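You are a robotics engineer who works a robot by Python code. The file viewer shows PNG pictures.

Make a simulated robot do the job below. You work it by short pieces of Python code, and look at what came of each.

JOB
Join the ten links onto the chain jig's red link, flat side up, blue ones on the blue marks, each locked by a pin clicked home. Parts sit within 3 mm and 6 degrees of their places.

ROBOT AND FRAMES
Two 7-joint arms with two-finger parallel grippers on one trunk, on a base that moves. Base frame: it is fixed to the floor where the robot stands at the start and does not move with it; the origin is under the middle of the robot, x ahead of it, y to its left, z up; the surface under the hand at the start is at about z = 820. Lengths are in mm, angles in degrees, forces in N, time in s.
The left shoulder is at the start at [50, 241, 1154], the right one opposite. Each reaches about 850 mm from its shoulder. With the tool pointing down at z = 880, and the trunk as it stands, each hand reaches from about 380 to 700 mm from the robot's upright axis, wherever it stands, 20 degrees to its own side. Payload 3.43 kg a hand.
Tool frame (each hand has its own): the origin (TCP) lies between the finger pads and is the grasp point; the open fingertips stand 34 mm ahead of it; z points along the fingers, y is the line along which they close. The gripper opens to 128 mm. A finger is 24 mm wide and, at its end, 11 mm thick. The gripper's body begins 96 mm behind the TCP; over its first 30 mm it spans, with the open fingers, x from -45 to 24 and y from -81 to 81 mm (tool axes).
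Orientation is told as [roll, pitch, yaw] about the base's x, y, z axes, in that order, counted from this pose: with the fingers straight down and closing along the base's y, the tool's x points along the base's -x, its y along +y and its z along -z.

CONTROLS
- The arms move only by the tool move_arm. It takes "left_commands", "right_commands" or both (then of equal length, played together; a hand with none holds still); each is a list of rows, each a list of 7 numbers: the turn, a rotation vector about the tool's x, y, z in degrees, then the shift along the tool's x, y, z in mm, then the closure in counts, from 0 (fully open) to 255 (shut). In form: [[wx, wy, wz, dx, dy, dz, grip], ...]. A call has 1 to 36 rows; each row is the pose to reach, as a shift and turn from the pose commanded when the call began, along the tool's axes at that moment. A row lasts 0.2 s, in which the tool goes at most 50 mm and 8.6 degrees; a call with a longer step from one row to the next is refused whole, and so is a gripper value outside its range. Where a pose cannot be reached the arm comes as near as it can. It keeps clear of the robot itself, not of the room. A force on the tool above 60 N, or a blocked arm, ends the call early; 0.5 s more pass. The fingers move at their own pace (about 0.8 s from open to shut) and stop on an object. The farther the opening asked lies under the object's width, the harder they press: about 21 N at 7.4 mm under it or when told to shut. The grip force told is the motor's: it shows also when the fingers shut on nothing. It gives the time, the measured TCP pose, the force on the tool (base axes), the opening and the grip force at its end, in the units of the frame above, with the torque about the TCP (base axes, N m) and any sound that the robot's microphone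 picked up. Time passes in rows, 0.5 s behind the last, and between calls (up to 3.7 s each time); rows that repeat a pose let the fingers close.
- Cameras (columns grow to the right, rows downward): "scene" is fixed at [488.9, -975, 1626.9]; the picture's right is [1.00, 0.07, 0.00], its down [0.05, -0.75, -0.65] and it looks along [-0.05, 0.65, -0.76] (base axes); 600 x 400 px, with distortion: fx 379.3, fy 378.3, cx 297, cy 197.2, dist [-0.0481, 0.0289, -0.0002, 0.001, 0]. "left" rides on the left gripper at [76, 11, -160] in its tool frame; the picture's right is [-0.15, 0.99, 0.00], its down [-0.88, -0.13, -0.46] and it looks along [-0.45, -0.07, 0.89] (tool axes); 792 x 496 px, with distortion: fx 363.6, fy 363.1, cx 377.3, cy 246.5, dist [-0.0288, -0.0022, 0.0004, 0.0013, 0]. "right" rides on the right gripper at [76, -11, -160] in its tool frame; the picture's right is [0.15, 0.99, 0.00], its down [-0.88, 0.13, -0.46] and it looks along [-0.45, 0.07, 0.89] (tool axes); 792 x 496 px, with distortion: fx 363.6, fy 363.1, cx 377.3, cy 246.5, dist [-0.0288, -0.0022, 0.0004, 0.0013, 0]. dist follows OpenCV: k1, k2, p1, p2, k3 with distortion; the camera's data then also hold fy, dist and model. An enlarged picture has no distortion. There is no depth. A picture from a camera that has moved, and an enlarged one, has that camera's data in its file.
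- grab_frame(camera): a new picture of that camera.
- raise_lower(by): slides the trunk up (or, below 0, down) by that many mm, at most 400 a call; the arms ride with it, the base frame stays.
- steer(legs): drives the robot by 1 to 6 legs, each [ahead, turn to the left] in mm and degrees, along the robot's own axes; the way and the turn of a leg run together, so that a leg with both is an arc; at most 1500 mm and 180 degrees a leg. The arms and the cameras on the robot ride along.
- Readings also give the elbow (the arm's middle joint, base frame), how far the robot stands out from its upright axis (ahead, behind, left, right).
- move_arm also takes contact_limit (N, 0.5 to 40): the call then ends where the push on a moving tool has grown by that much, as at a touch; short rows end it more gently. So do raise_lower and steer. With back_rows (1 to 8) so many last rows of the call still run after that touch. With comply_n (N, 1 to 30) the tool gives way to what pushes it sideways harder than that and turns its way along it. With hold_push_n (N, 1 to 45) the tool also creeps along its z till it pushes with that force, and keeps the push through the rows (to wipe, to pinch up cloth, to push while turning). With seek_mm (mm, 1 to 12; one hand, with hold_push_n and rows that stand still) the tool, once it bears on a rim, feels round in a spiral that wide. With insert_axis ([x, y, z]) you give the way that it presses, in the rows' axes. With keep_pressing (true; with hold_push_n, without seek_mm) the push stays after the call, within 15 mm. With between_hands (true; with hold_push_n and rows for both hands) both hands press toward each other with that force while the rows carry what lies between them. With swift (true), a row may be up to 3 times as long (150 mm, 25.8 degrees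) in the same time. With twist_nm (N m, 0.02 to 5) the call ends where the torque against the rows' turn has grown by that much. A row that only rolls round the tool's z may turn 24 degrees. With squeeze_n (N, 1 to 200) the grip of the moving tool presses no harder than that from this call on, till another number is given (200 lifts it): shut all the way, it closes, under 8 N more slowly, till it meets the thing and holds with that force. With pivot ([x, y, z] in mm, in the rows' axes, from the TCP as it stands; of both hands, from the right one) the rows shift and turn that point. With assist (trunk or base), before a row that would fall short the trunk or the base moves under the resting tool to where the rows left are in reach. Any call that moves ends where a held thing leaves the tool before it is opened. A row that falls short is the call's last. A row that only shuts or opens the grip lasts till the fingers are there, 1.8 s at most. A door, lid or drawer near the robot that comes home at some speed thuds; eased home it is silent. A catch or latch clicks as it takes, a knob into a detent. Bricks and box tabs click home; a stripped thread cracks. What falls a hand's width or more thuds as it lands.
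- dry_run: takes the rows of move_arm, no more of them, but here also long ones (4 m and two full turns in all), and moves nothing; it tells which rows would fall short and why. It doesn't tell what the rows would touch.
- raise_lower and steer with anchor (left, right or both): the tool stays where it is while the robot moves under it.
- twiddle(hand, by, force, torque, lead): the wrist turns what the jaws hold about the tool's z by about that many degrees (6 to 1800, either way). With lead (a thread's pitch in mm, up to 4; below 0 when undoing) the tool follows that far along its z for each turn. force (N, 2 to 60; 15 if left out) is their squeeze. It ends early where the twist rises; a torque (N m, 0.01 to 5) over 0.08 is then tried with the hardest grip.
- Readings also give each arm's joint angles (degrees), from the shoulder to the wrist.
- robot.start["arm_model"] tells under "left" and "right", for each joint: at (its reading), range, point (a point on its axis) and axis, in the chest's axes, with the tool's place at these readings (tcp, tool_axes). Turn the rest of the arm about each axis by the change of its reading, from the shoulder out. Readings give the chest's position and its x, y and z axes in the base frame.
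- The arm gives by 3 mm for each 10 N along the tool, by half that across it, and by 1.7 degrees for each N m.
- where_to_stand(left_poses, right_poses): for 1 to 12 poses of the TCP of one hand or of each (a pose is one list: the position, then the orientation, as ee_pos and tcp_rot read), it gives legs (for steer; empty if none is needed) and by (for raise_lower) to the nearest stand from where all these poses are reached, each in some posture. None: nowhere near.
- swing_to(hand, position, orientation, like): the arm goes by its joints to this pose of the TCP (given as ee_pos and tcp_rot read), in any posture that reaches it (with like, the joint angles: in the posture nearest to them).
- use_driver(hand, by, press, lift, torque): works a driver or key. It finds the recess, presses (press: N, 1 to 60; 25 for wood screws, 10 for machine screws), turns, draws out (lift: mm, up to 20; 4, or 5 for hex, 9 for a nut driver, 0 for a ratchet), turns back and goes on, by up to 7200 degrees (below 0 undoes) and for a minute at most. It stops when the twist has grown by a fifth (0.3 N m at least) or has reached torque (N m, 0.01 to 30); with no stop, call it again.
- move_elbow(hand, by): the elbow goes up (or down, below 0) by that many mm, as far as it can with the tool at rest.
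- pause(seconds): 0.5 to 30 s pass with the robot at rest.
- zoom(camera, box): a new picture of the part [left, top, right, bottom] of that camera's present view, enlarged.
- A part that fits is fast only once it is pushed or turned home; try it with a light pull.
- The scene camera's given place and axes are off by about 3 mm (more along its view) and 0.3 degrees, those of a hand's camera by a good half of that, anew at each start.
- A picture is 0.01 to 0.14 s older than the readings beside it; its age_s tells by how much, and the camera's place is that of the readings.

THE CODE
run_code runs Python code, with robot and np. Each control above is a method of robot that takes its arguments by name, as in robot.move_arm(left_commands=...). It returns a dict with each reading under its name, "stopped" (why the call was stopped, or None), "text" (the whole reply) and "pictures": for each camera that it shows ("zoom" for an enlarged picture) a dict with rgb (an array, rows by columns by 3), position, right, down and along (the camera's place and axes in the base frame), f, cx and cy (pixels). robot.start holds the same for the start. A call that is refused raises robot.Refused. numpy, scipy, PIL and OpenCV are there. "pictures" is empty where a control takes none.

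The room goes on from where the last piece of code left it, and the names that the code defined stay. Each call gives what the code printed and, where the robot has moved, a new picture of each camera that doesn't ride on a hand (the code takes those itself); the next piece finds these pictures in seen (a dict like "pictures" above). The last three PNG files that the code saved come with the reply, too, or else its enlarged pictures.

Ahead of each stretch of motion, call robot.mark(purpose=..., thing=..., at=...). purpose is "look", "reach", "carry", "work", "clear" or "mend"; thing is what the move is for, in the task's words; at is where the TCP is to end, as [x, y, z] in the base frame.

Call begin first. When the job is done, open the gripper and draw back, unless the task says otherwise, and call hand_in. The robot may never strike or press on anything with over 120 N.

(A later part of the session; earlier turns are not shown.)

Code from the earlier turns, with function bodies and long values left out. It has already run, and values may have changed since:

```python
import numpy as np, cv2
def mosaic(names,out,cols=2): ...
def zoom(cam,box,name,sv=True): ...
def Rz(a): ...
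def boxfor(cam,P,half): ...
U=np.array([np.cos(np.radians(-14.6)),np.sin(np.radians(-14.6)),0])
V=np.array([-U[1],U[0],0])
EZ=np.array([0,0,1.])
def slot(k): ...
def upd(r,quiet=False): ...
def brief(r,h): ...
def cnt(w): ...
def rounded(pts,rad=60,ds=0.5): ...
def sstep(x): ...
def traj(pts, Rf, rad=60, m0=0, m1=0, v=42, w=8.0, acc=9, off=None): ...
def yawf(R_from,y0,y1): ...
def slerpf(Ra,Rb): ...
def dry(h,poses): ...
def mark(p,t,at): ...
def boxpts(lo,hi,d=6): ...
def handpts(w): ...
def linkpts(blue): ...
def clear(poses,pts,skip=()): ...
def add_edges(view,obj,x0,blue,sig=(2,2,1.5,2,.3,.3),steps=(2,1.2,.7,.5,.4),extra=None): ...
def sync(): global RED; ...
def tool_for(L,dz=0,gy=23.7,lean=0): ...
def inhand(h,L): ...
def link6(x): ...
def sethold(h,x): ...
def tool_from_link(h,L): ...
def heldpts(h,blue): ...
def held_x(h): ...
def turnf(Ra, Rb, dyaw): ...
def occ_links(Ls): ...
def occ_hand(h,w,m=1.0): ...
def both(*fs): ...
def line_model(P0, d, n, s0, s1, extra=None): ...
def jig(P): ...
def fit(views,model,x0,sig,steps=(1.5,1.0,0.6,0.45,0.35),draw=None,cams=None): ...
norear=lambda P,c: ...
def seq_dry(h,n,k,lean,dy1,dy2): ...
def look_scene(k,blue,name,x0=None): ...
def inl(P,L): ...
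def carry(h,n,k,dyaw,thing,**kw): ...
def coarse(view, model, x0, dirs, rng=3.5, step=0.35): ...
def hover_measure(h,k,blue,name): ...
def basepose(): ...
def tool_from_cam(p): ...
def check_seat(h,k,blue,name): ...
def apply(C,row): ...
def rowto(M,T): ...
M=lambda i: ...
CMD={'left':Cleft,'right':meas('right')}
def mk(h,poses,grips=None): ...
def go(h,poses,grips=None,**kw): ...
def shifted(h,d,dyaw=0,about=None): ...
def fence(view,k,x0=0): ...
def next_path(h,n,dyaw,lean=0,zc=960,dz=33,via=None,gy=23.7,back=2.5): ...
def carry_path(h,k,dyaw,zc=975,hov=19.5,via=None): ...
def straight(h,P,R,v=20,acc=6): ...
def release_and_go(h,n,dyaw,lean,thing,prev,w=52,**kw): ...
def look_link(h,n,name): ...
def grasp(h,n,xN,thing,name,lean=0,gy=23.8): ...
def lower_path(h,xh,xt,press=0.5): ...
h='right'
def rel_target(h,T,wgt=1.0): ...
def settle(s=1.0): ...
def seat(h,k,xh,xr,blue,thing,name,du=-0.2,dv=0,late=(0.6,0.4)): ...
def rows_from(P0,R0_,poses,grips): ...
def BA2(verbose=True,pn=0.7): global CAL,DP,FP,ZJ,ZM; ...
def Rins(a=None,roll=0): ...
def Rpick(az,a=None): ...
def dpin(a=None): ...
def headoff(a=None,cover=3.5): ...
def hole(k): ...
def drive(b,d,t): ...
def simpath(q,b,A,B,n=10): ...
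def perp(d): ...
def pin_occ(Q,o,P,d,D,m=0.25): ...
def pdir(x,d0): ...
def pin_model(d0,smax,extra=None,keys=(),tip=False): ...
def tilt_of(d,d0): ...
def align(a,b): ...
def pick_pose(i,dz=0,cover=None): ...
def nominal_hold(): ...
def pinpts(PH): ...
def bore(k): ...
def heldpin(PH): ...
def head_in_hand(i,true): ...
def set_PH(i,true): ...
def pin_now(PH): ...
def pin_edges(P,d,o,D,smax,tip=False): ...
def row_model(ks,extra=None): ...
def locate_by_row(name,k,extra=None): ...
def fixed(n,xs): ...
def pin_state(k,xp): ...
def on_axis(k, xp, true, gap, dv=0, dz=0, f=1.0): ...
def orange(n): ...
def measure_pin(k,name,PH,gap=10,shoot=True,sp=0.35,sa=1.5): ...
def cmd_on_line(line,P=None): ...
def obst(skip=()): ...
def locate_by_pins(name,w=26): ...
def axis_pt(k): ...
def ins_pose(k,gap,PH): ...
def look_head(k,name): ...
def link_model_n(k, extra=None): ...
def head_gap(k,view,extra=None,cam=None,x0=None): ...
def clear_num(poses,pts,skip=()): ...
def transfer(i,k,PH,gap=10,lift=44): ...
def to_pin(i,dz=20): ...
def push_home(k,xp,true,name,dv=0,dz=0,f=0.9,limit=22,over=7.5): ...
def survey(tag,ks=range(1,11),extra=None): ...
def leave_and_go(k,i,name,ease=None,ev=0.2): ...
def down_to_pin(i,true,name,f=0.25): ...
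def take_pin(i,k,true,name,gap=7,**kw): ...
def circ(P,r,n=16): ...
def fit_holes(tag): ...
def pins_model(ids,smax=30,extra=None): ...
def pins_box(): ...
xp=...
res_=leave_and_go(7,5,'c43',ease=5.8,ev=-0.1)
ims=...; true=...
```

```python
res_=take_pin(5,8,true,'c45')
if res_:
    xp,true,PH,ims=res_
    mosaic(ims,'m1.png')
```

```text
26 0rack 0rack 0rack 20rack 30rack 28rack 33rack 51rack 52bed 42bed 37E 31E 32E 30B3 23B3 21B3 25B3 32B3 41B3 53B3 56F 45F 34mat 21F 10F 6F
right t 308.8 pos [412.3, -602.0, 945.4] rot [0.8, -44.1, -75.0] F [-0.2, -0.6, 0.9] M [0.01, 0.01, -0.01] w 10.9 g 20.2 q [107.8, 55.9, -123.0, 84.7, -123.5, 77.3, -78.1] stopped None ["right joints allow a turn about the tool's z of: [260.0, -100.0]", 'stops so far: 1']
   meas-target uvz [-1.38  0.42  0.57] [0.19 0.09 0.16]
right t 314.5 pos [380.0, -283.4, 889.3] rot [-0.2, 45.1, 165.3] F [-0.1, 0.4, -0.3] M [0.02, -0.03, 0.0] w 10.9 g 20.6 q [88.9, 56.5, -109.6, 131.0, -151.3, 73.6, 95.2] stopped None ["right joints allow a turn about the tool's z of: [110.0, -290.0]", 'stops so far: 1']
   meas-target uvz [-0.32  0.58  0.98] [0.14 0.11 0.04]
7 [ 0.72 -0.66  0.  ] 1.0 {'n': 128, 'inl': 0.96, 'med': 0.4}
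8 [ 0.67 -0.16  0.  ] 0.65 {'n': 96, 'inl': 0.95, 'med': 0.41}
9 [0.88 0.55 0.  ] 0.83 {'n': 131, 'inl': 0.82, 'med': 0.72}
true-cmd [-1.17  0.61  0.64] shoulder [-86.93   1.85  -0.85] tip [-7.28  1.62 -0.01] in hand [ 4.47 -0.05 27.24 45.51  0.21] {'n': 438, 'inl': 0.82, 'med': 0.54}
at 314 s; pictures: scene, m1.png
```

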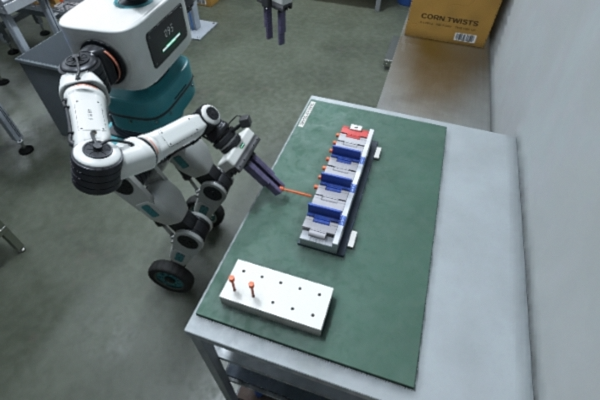

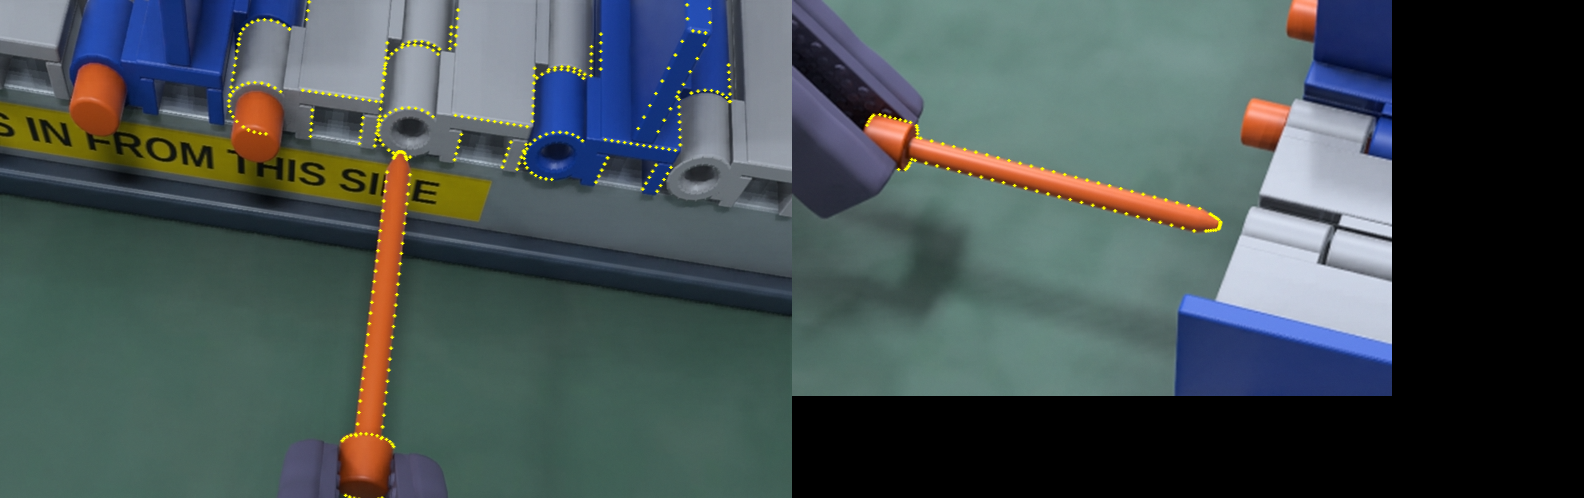

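```python
r,ims=push_home(8,xp,true,'c46',dv=0.0,dz=-0.2,over=7.4)
mosaic(ims,'m1.png')
```

```text
right t 319.7 pos [463.7, -306.6, 889.9] rot [-0.6, 44.0, 165.3] F [-13.4, 2.8, 0.7] M [0.07, 0.15, -0.01] w 10.9 g 21.6 q [90.9, 50.6, -107.5, 111.9, -141.7, 62.5, 84.9] stopped None ["right joints allow a turn about the tool's z of: [130.0, -280.0]", 'heard: snap', 'stops so far: 1']
   meas-target uvz [-7.79  0.98  0.8 ] [0.43 0.66 0.17]
F uvz [-13.7  -0.7   0.7]
pin 8 c46a gap [ 0.16 -0.02 -0.01] {'n': 61, 'inl': 0.97, 'med': 0.75} {'n': 25, 'inl': 0.72, 'med': 0.63}
at 320 s; pictures: scene, m1.png
```

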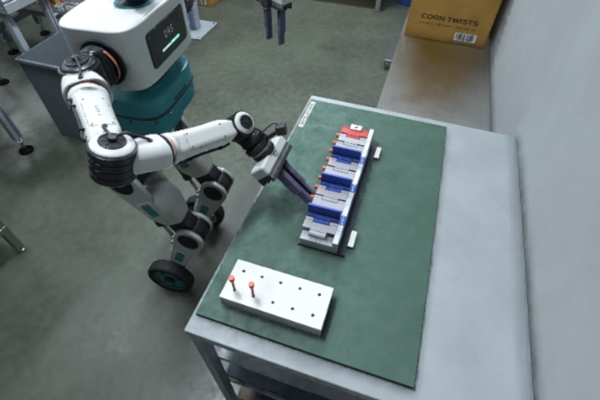

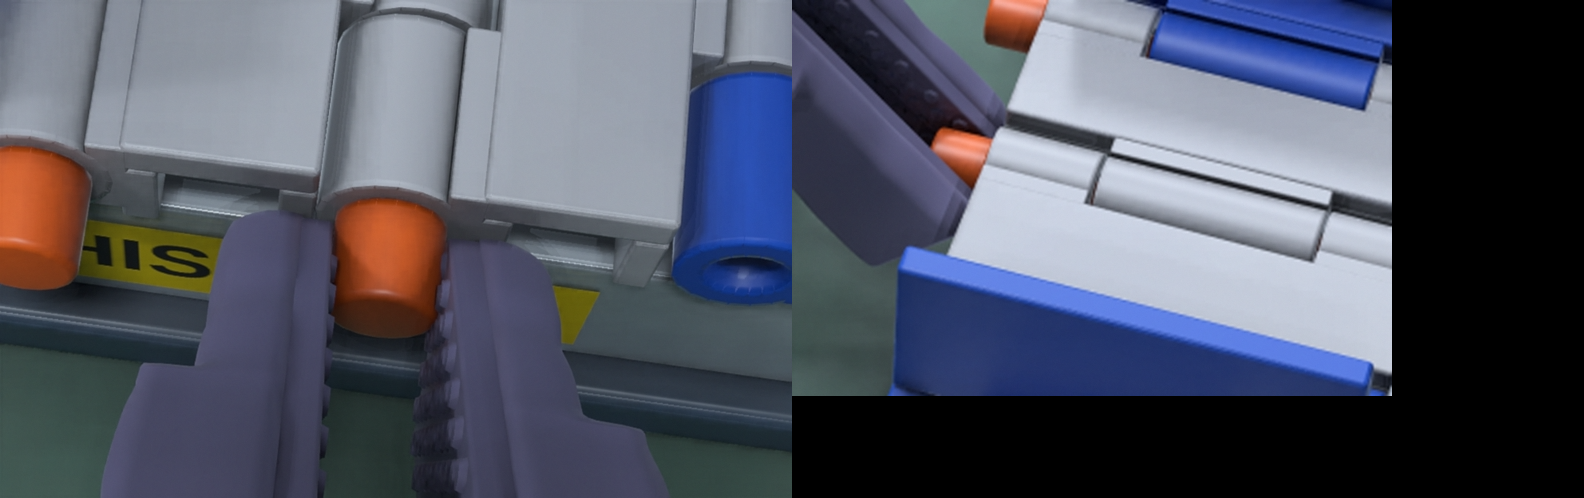

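```python
res_=leave_and_go(8,4,'c47',ease=6.8,ev=-0.1)
true,ims=res_
true,e,ims=down_to_pin(4,true,'c48')
mosaic(ims,'m1.png')
```

```text
unloaded v would be -1.23
25 2F 7head7 22head8 35B3 40B3 45B3 50B3 54B3 60B3 68B3 77E 81E 88E 95rack 89rack 87rack 83rack 76pin3 64pin4 55pin4 45pin4 35pin4 26pin4 15pin4 11pin4
right t 321.0 pos [463.5, -306.4, 889.7] rot [-0.6, 44.7, 165.1] F [0.0, 0.3, -0.7] M [0.0, 0.0, -0.01] w 25.8 g 0.0 q [90.4, 51.0, -107.4, 112.7, -143.4, 62.8, 85.9] stopped None ["right joints allow a turn about the tool's z of: [130.0, -280.0]", 'stops so far: 1']
   meas-target uvz [-1.23 -0.08  0.4 ] [ 0.43 -0.04 -0.03]
right t 326.3 pos [367.8, -588.2, 964.9] rot [0.4, -46.4, -74.9] F [-0.9, 0.4, 0.4] M [-0.01, -0.08, 0.0] w 25.8 g 0.1 q [113.6, 63.1, -124.4, 98.9, -127.6, 84.7, -74.8] stopped None ["right joints allow a turn about the tool's z of: [260.0, -100.0]", 'stops so far: 1']
   meas-target uvz [-1.89 -1.29  0.24] [-0.09 -0.33 -0.01]
hand true-meas [ 0.53  1.37 -0.31] true-cmd [-1.35  0.08 -0.07] {'n': 188, 'inl': 0.86, 'med': 0.47}
right t 327.6 pos [369.3, -587.6, 943.9] rot [0.5, -46.3, -74.9] F [-0.2, 0.9, 0.5] M [0.02, 0.04, 0.0] w 25.8 g 0.1 q [109.1, 63.3, -122.0, 98.3, -129.7, 83.8, -73.6] stopped None ["right joints allow a turn about the tool's z of: [260.0, -100.0]", 'stops so far: 1']
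   meas-target uvz [-1.49  0.48 -0.58] [ 0.04 -0.34  0.06]
hand true-meas [0.09 0.06 0.24] true-cmd [-1.39  0.54 -0.34] {'n': 205, 'inl': 0.92, 'med': 0.45}
corner (along, off axis, sideways) [ 4.78  0.36 -0.41]
at 328 s; pictures: scene, m1.png
```

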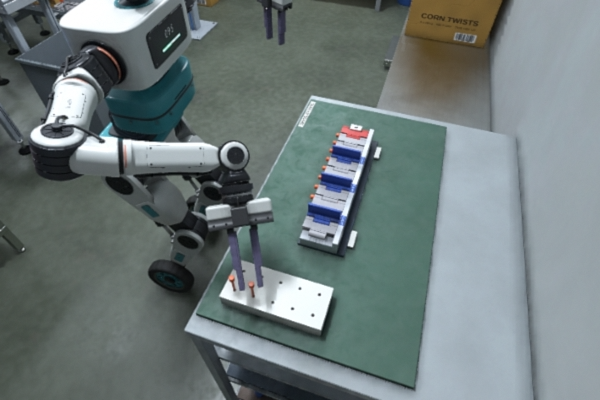

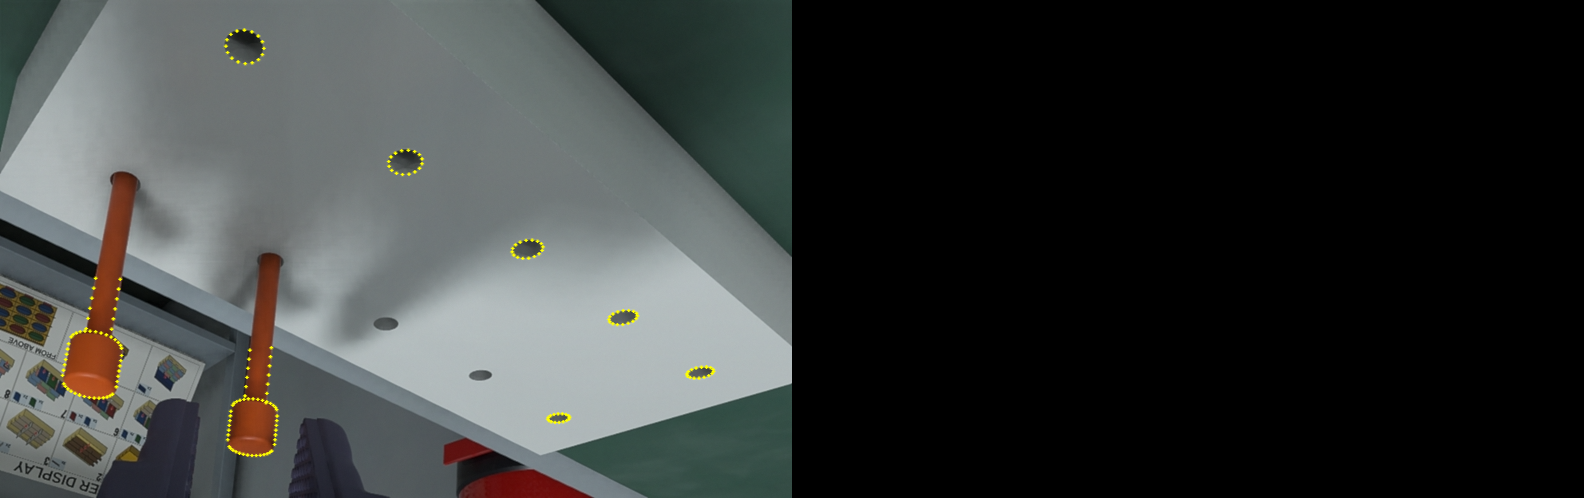

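```python
res_=take_pin(4,9,true,'c49')
if res_:
    xp,true,PH,ims=res_
    mosaic(ims,'m1.png')
```

```text
26 0rack 0rack 0rack 20rack 29rack 27rack 29rack 44rack 61mat 63mat 58bed 53E 49E 48E 48B3 42B3 39B3 38B3 39B3 41B3 44B3 44B3 33mat 21B3 10B3 6B3
right t 328.4 pos [369.3, -587.7, 943.7] rot [0.5, -46.3, -74.9] F [0.3, 0.4, -0.1] M [-0.02, 0.02, 0.0] w 10.5 g 21.0 q [109.1, 63.3, -122.1, 98.3, -129.7, 83.8, -73.6] stopped None ["right joints allow a turn about the tool's z of: [260.0, -100.0]", 'stops so far: 1']
   meas-target uvz [-1.46  0.39 -0.78] [ 0.04 -0.34  0.06]
right t 334.1 pos [369.5, -320.5, 888.9] rot [0.1, 44.8, 165.7] F [1.0, -0.6, 0.3] M [-0.02, -0.02, 0.02] w 10.5 g 21.0 q [87.2, 65.2, -107.2, 131.8, -150.8, 68.7, 88.3] stopped None ["right joints allow a turn about the tool's z of: [90.0, -280.0]", 'stops so far: 1']
   meas-target uvz [-1.46  0.78  0.5 ] [-0.07  0.06  0.23]
8 [0.85 0.4  0.  ] -0.12 {'n': 104, 'inl': 0.9, 'med': 0.44}
9 [0.92 0.34 0.  ] 0.58 {'n': 133, 'inl': 0.83, 'med': 0.64}
10 [0.84 0.5  0.  ] 0.3 {'n': 157, 'inl': 0.94, 'med': 0.5}
true-cmd [-0.03  0.7   0.05] shoulder [-86.13   0.45  -1.69] tip [-6.48  0.85 -0.77] in hand [ 4.1  -0.03 27.16 45.86 -0.06] {'n': 438, 'inl': 0.84, 'med': 0.63}
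at 334 s; pictures: scene, m1.png
```

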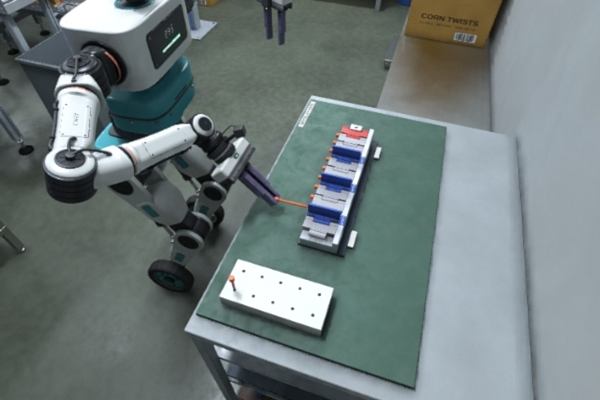

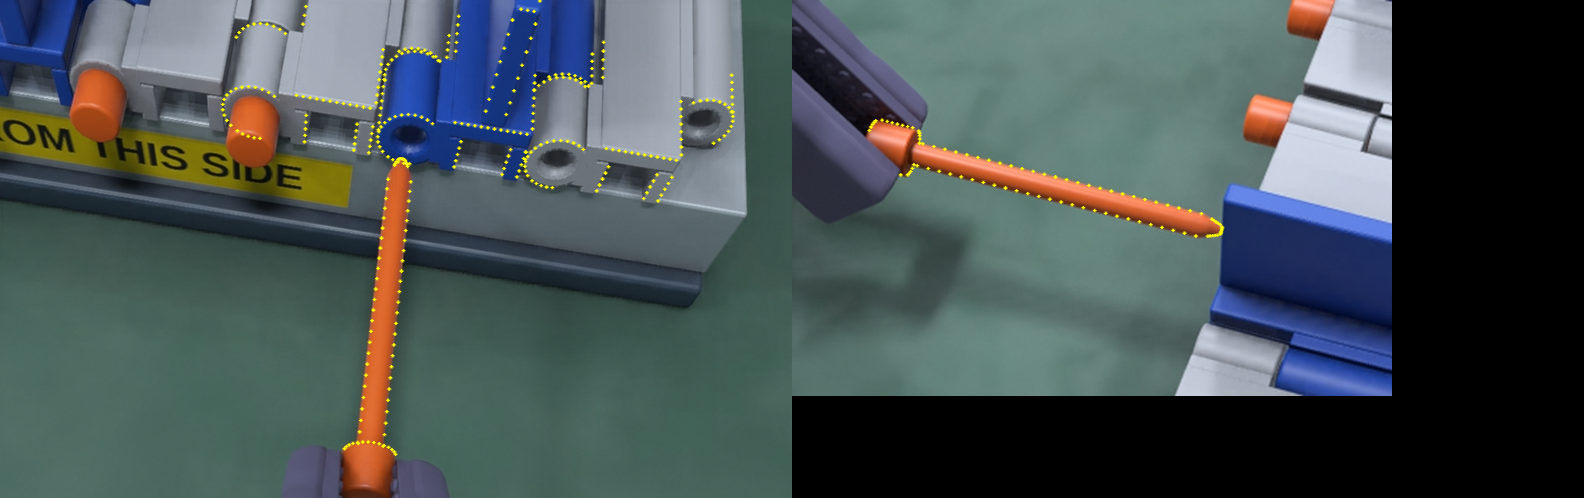

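```python
r,ims=push_home(9,xp,true,'c50',dv=0.1,dz=-0.2,over=7.4)
mosaic(ims,'m1.png')
```

```text
right t 339.3 pos [455.6, -343.9, 891.8] rot [-0.3, 43.6, 164.9] F [-11.5, 1.5, 0.4] M [0.02, 0.13, -0.02] w 10.5 g 21.0 q [90.2, 56.7, -106.4, 112.4, -140.8, 59.9, 80.2] stopped None ["right joints allow a turn about the tool's z of: [140.0, -270.0]", 'heard: snap', 'stops so far: 1']
   meas-target uvz [-5.52 -0.01  1.85] [ 0.22  0.66 -0.03]
F uvz [-11.5  -1.4   0.4]
pin 9 c50a gap [ 0.32  0.45 -0.01] {'n': 78, 'inl': 0.85, 'med': 0.47} {'n': 21, 'inl': 0.76, 'med': 0.4}
at 339 s; pictures: scene, m1.png
```

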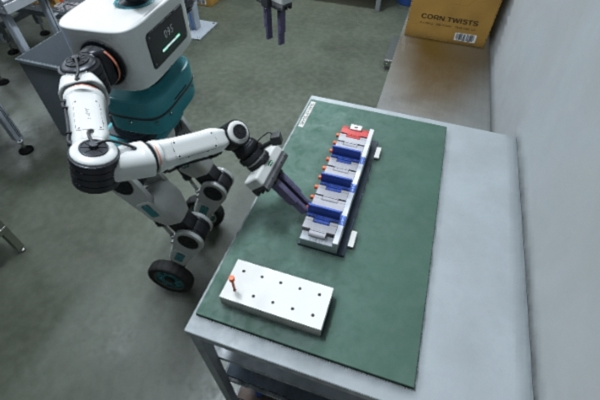

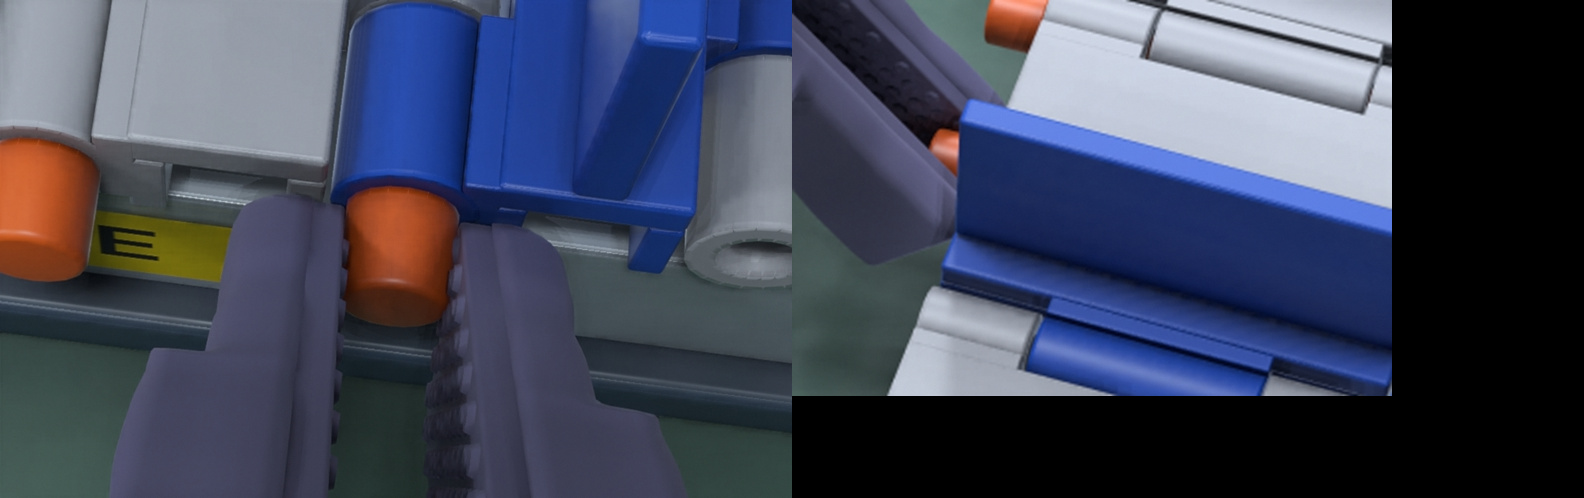

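```python
res_=leave_and_go(9,3,'c51',ease=5.7,ev=-0.1)
true,ims=res_
true,e,ims=down_to_pin(3,true,'c52')
mosaic(ims,'m1.png')
```

```text
unloaded v would be -0.48
25 1B3 8head9 20B3 33B3 45B3 53B3 62B3 71B3 81B3 87E 93E 98rack 91rack 85rack 83rack 82rack 77pin3 66pin3 57pin3 50pin3 41pin3 34pin3 26pin3 15pin3 11pin3
right t 340.7 pos [455.4, -342.1, 891.5] rot [-0.6, 44.4, 164.6] F [-0.1, -0.1, 0.3] M [-0.01, -0.02, -0.01] w 25.7 g 0.1 q [89.8, 57.1, -106.2, 113.3, -142.4, 60.0, 81.2] stopped None ["right joints allow a turn about the tool's z of: [100.0, -270.0]", 'stops so far: 1']
   meas-target uvz [-0.47  1.2   1.35] [ 0.43 -0.14 -0.12]
right t 346.1 pos [326.3, -577.6, 963.8] rot [0.5, -46.3, -75.0] F [-0.4, -0.3, -0.6] M [0.0, -0.01, 0.04] w 25.7 g 0.0 q [114.2, 70.8, -122.9, 109.4, -131.0, 89.6, -73.5] stopped None ["right joints allow a turn about the tool's z of: [250.0, -100.0]", 'stops so far: 1']
   meas-target uvz [ 0.38 -1.37 -0.79] [ 0.07 -0.18 -0.04]
hand true-meas [-0.55 -0.14 -0.25] true-cmd [-0.16 -1.5  -1.04] {'n': 150, 'inl': 0.93, 'med': 0.49}
right t 347.4 pos [324.7, -576.8, 944.0] rot [0.5, -46.2, -75.0] F [-1.0, -0.6, -0.1] M [-0.02, -0.01, 0.02] w 25.7 g 0.0 q [111.6, 70.1, -123.6, 109.1, -132.4, 87.9, -71.1] stopped None ["right joints allow a turn about the tool's z of: [250.0, -100.0]", 'stops so far: 1']
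   meas-target uvz [-2.03 -0.56 -0.66] [ 0.16 -0.13 -0.04]
hand true-meas [1.67 0.59 0.21] true-cmd [-0.35  0.03 -0.44] {'n': 151, 'inl': 0.91, 'med': 0.44}
corner (along, off axis, sideways) [ 4.7  -0.01  0.09]
at 347 s; pictures: scene, m1.png
```

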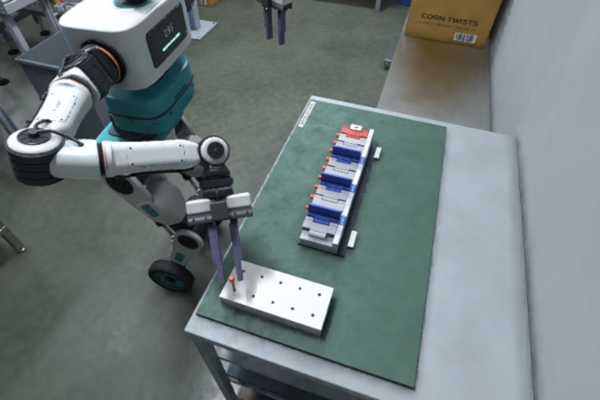

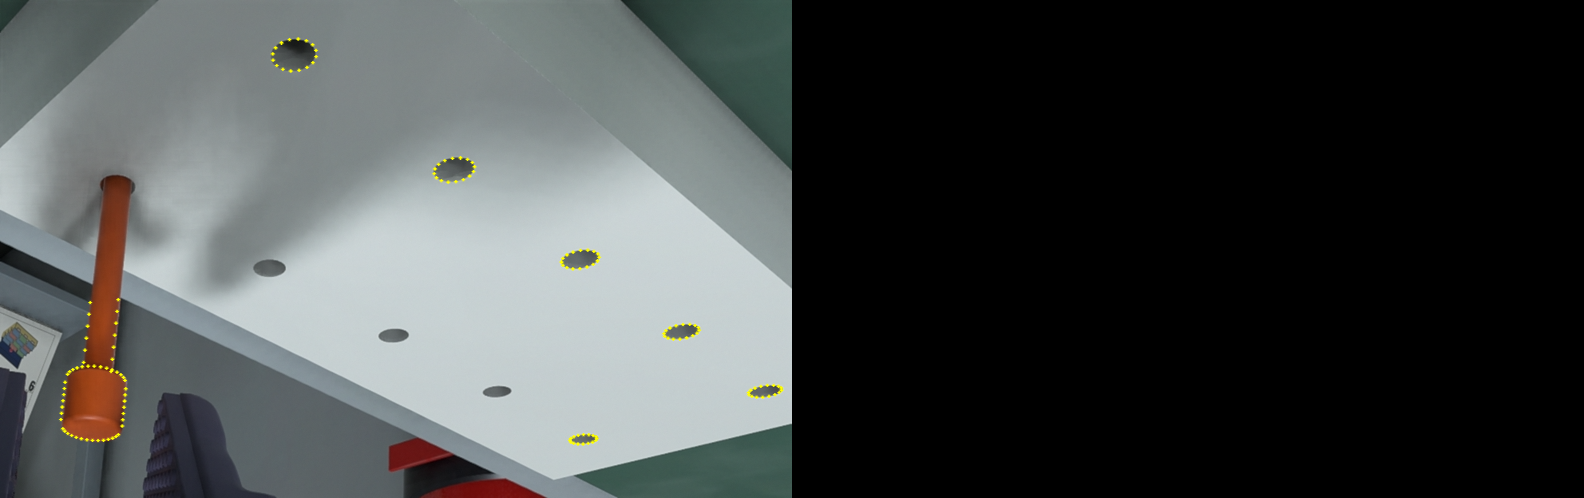

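```python
res_=take_pin(3,10,true,'c53')
if res_:
    xp,true,PH,ims=res_
    mosaic(ims,'m1.png')
```

```text
26 0rack 0rack 0rack 19rack 28rack 27rack 26rack 37rack 52rack 62mat 64mat 68mat 71E 65E 62E 61E 59B3 53B3 49B3 46B3 43B3 41B3 32mat 21E 10E 6E
right t 347.9 pos [324.7, -576.8, 944.0] rot [0.5, -46.2, -75.0] F [0.1, -0.5, 0.3] M [0.01, -0.01, 0.01] w 10.5 g 20.7 q [111.6, 70.1, -123.6, 109.0, -132.4, 87.9, -71.1] stopped None ["right joints allow a turn about the tool's z of: [250.0, -100.0]", 'stops so far: 1']
   meas-target uvz [-2.03 -0.56 -0.66] [ 0.16 -0.13 -0.04]
right t 353.7 pos [360.3, -357.1, 887.8] rot [-0.3, 44.9, 165.1] F [0.6, -0.2, 0.4] M [0.02, 0.02, -0.01] w 10.5 g 20.7 q [89.7, 72.5, -110.8, 131.7, -151.3, 62.6, 84.8] stopped None ["right joints allow a turn about the tool's z of: [90.0, -270.0]", 'stops so far: 1']
   meas-target uvz [-1.14  0.68 -0.12] [ 0.21  0.17 -0.09]
9 [ 1.28 -0.05  0.  ] 0.2 {'n': 128, 'inl': 0.98, 'med': 0.57}
10 [ 0.76 -0.17  0.  ] 0.4 {'n': 156, 'inl': 0.96, 'med': 0.45}
true-cmd [-0.44  0.34  0.02] shoulder [-86.28   0.88  -1.66] tip [-6.64  0.63 -0.23] in hand [ 4.49 -0.08 26.95 46.13  0.09] {'n': 364, 'inl': 0.87, 'med': 0.7}
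at 354 s; pictures: scene, m1.png
```

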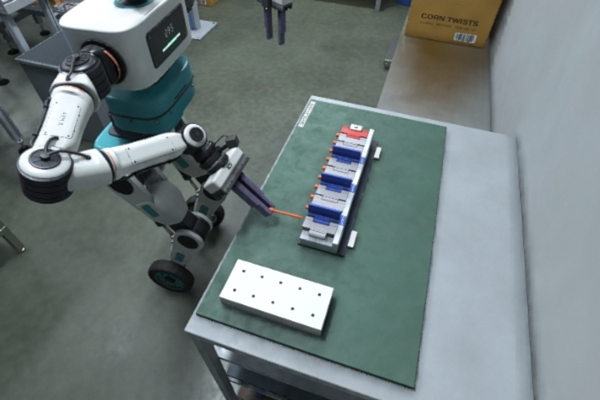

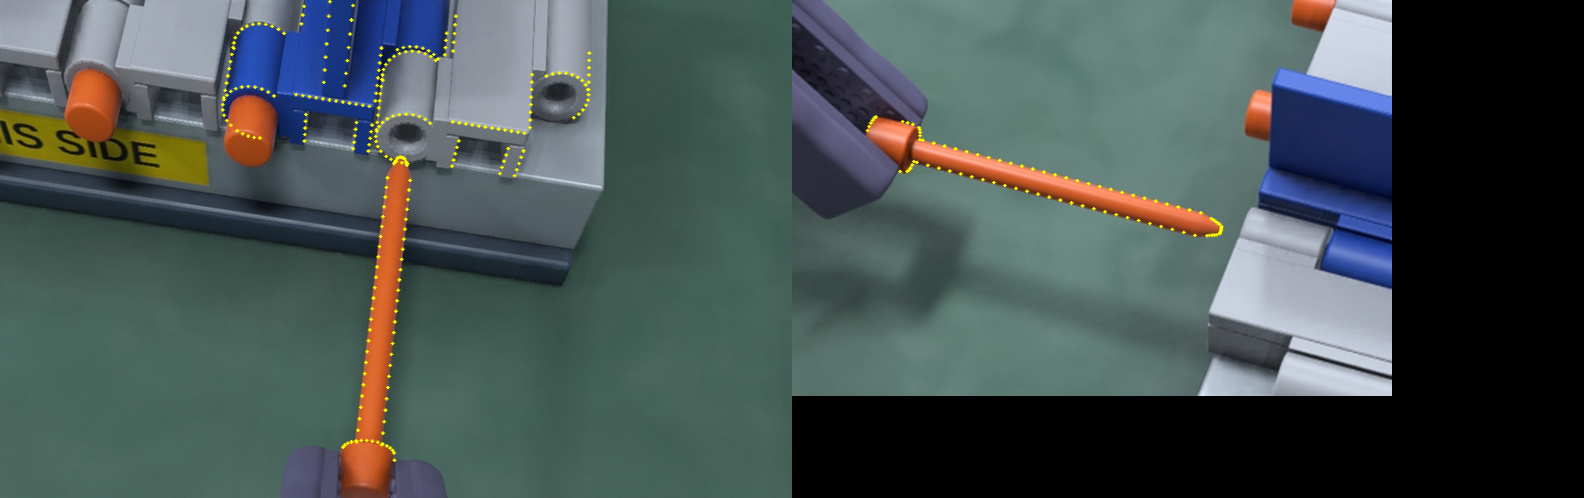

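```python
r,ims=push_home(10,xp,true,'c54',dv=0.0,dz=-0.2,over=7.6)
mosaic(ims,'m1.png')
```

```text
right t 359.0 pos [445.1, -381.1, 890.6] rot [-0.6, 43.7, 164.9] F [-12.4, 2.7, 2.4] M [0.05, 0.12, -0.02] w 10.5 g 21.2 q [92.4, 62.5, -109.5, 112.3, -140.1, 54.5, 76.6] stopped None ["right joints allow a turn about the tool's z of: [110.0, -270.0]", 'heard: snap', 'stops so far: 1']
   meas-target uvz [-6.91 -0.28  0.97] [ 0.43  0.45 -0.25]
F uvz [-12.7  -0.5   2.4]
pin 10 c54a gap [ 0.16  0.31 -0.01] {'n': 68, 'inl': 0.93, 'med': 0.48} {'n': 23, 'inl': 0.7, 'med': 0.63}
at 359 s; pictures: scene, m1.png
```

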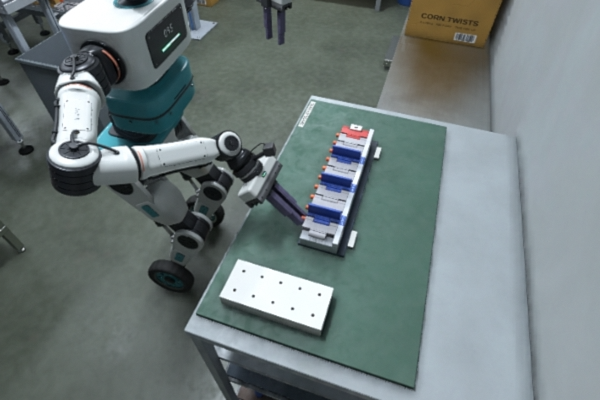

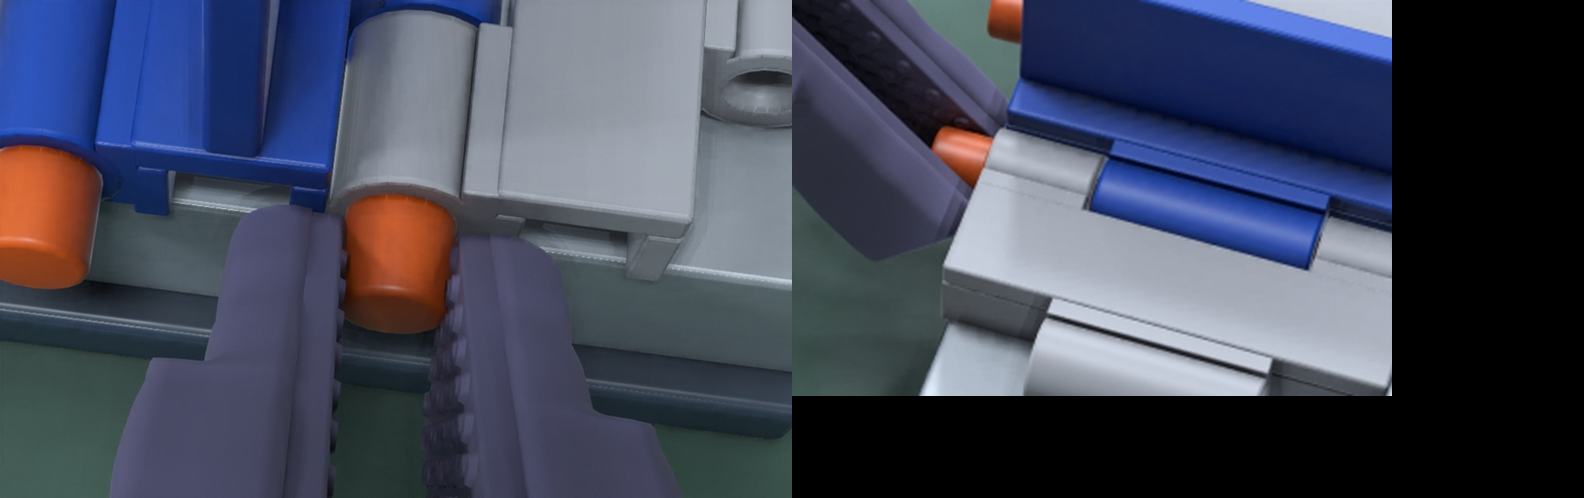

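```python
ease=6.3
vv=(CMD[h][0]+CMD[h][1]@(PH[0]+5.5*PH[1])-hole(10))@V-0.1; dv=float(np.clip(-vv,-1.2,1.2))
T=shifted(h,-U*ease+EZ*0.2+V*dv)
P0,R0=T
Pend=P0-U*95+EZ*105+V*20
ps=traj([P0,P0-U*40+EZ*30,Pend],lambda g:R0,rad=30,v=36)
gr=[cnt(26) if np.linalg.norm(p-P0)<35 else cnt(90) for p,_ in ps]
print(len(ps),gr); print(clear(ps,handpts(26))); print(clear([p for p,g in zip(ps,gr) if g!=cnt(26)],handpts(90)))
t=dry(h,ps); print(t)
if 'short' not in t:
    mark('clear','pin 10',Pend)
    leave_and_go(10,None,'x',ease=ease,ev=-0.1)
    go(h,ps,gr)
```

```text
8 [203.203125, 203.203125, 75.703125, 75.703125, 75.703125, 75.703125, 75.703125, 75.703125]
3B3 9head10 29head10 52B3 77B3 97B3 99 99
29head9 59B3 84B3 99 99 99
every row is in reach
unloaded v would be -0.51
right t 360.3 pos [444.9, -381.2, 890.6] rot [-0.6, 44.1, 165.4] F [0.8, 0.2, 0.5] M [-0.02, 0.0, -0.02] w 26.0 g 0.0 q [92.2, 63.0, -109.3, 112.8, -140.6, 54.2, 76.4] stopped None ["right joints allow a turn about the tool's z of: [100.0, -270.0]", 'stops so far: 1']
   meas-target uvz [-0.78 -0.94  0.77] [-62.39  -8.81 154.33]
right t 362.2 pos [357.6, -338.5, 997.0] rot [-0.4, 44.1, 165.3] F [0.7, 0.5, 0.2] M [0.05, -0.03, 0.0] w 90.0 g 0.1 q [108.5, 71.9, -105.1, 136.2, -126.6, 73.3, 76.1] stopped None ["right joints allow a turn about the tool's z of: [100.0, -260.0]", 'stops so far: 1']
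   meas-target uvz [-1.02 -1.62  2.17] [-62.38  -8.48 154.17]
at 362 s; pictures: scene
```

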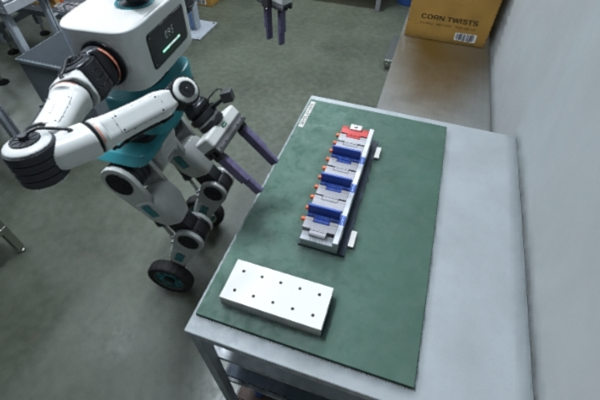

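```python
R0=np.diag([-1.,1.,-1.])
ims=survey('fin')
ims2=[]
for k in range(1,11):
    try:
        g,im=head_gap(k,'fin_%d'%k); ims2+=im
    except Exception as ex: print(k,ex)
mosaic(ims2,'m1.png',4)
c=(slot(5)[:3])
zoom('scene',boxfor('scene',c+V*10,260),'fin_all')
robot.grab_frame(camera='right')
from PIL import Image
Image.fromarray(robot.grab_frame(camera='right')['pictures']['right']['rgb']).save('fin_right.png')
```

```text
1 [ 1.16 -0.09  0.  ] 0.06 {'n': 118, 'inl': 0.97, 'med': 0.54}
2 [ 0.88 -0.37  0.  ] -0.22 {'n': 86, 'inl': 0.95, 'med': 0.46}
3 [1.13 0.14 0.  ] 0.03 {'n': 132, 'inl': 0.93, 'med': 0.58}
4 [1.06 0.12 0.  ] 0.23 {'n': 123, 'inl': 0.94, 'med': 0.44}
5 [0.93 0.12 0.  ] 0.26 {'n': 92, 'inl': 0.93, 'med': 0.32}
6 [ 1.29 -0.24  0.  ] 0.53 {'n': 132, 'inl': 0.91, 'med': 0.66}
7 [0.97 0.1  0.  ] 0.26 {'n': 127, 'inl': 0.94, 'med': 0.36}
8 [0.96 0.32 0.  ] 0.06 {'n': 111, 'inl': 0.9, 'med': 0.44}
9 [ 1.32 -0.2   0.  ] 0.4 {'n': 128, 'inl': 0.93, 'med': 0.67}
10 [0.97 0.03 0.  ] 0.33 {'n': 157, 'inl': 0.96, 'med': 0.45}
pin 1 fin_1 gap [ 0.14 -0.1  -0.01] {'n': 118, 'inl': 0.97, 'med': 0.44} {'n': 27, 'inl': 1.0, 'med': 0.46}
pin 2 fin_2 gap [-0.    0.04  0.  ] {'n': 87, 'inl': 0.97, 'med': 0.43} {'n': 27, 'inl': 1.0, 'med': 0.48}
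pin 3 fin_3 gap [0.34 0.22 0.01] {'n': 132, 'inl': 0.94, 'med': 0.58} {'n': 24, 'inl': 1.0, 'med': 0.38}
pin 4 fin_4 gap [0.11 0.13 0.01] {'n': 124, 'inl': 0.94, 'med': 0.36} {'n': 27, 'inl': 1.0, 'med': 0.42}
pin 5 fin_5 gap [ 0.14  0.   -0.  ] {'n': 91, 'inl': 0.93, 'med': 0.27} {'n': 27, 'inl': 1.0, 'med': 0.39}
pin 6 fin_6 gap [0.55 0.1  0.01] {'n': 134, 'inl': 0.93, 'med': 0.6} {'n': 23, 'inl': 1.0, 'med': 0.45}
pin 7 fin_7 gap [ 0.1  -0.01 -0.  ] {'n': 127, 'inl': 0.94, 'med': 0.32} {'n': 27, 'inl': 1.0, 'med': 0.47}
pin 8 fin_8 gap [ 0.14 -0.27 -0.01] {'n': 111, 'inl': 0.9, 'med': 0.46} {'n': 27, 'inl': 1.0, 'med': 0.39}
pin 9 fin_9 gap [0.46 0.08 0.  ] {'n': 129, 'inl': 0.93, 'med': 0.59} {'n': 22, 'inl': 1.0, 'med': 0.39}
pin 10 fin_10 gap [ 0.02 -0.15 -0.01] {'n': 157, 'inl': 0.96, 'med': 0.41} {'n': 27, 'inl': 1.0, 'med': 0.37}
at 362 s; pictures: fin_all.png, fin_right.png
```

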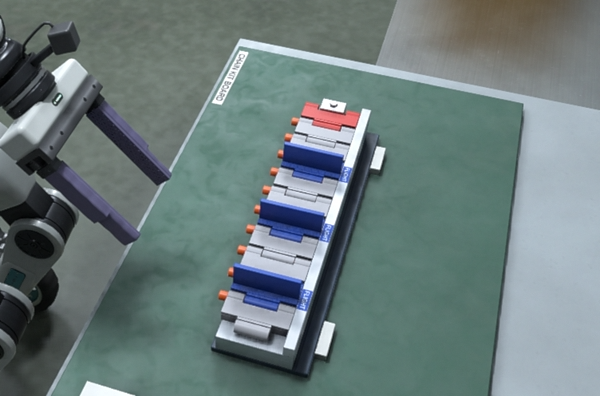

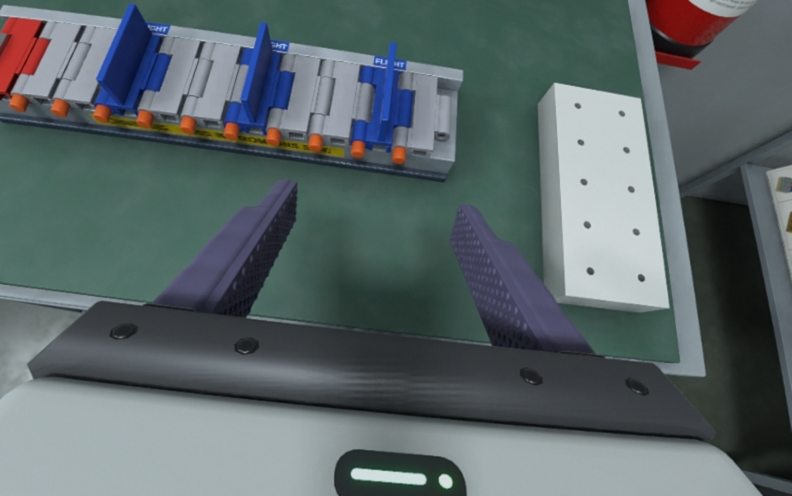

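```python
a=robot.zoom(camera='right',box=[0,0,240,150])['pictures']['zoom']['rgb']
b=robot.zoom(camera='right',box=[215,20,475,183])['pictures']['zoom']['rgb']
Image.fromarray(np.hstack([a,b]) if a.shape[0]==b.shape[0] else a).save('fin_heads.png')
s0=robot.start['pictures']['scene']['rgb']; s1=robot.grab_frame(camera='scene')['pictures']['scene']['rgb']
Image.fromarray(np.hstack([s0,s1])).resize((1800,600),Image.LANCZOS).save('fin_cmp.png')
```

```text
at 362 s; pictures: fin_heads.png, fin_cmp.png
```

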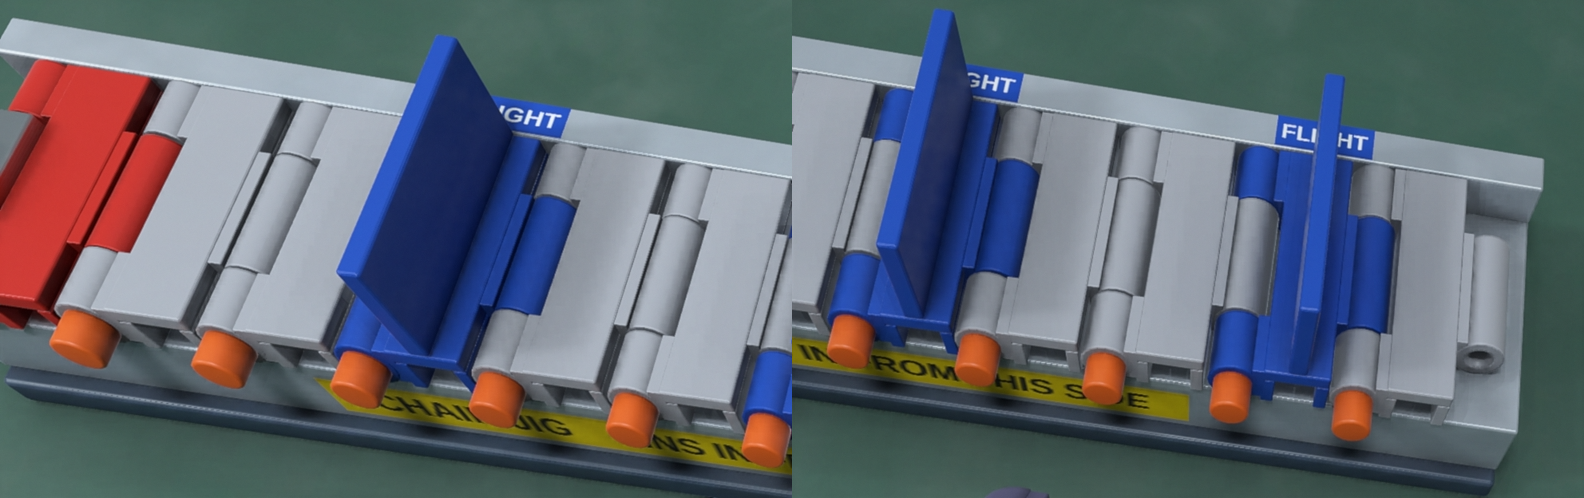

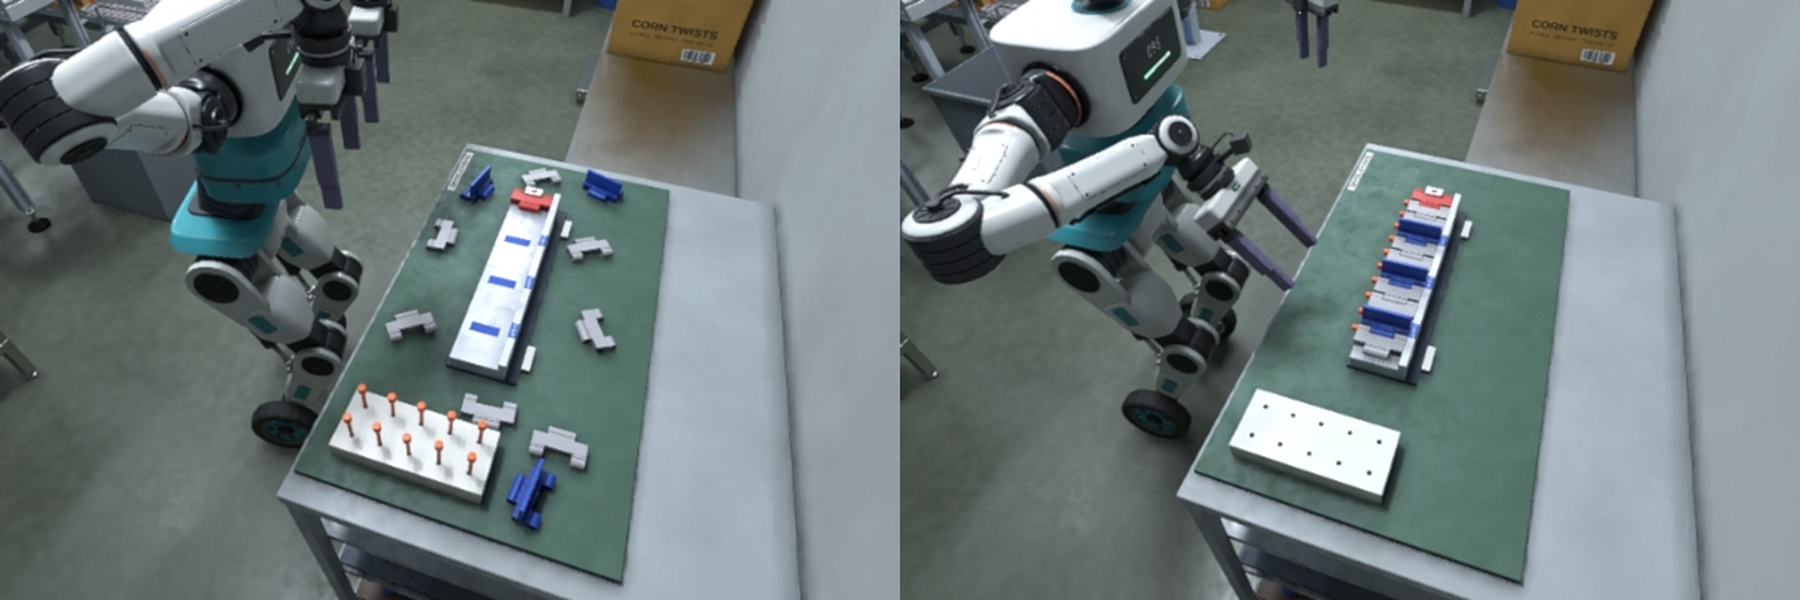

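Request:
hand_in()

```text
Handed in.
```

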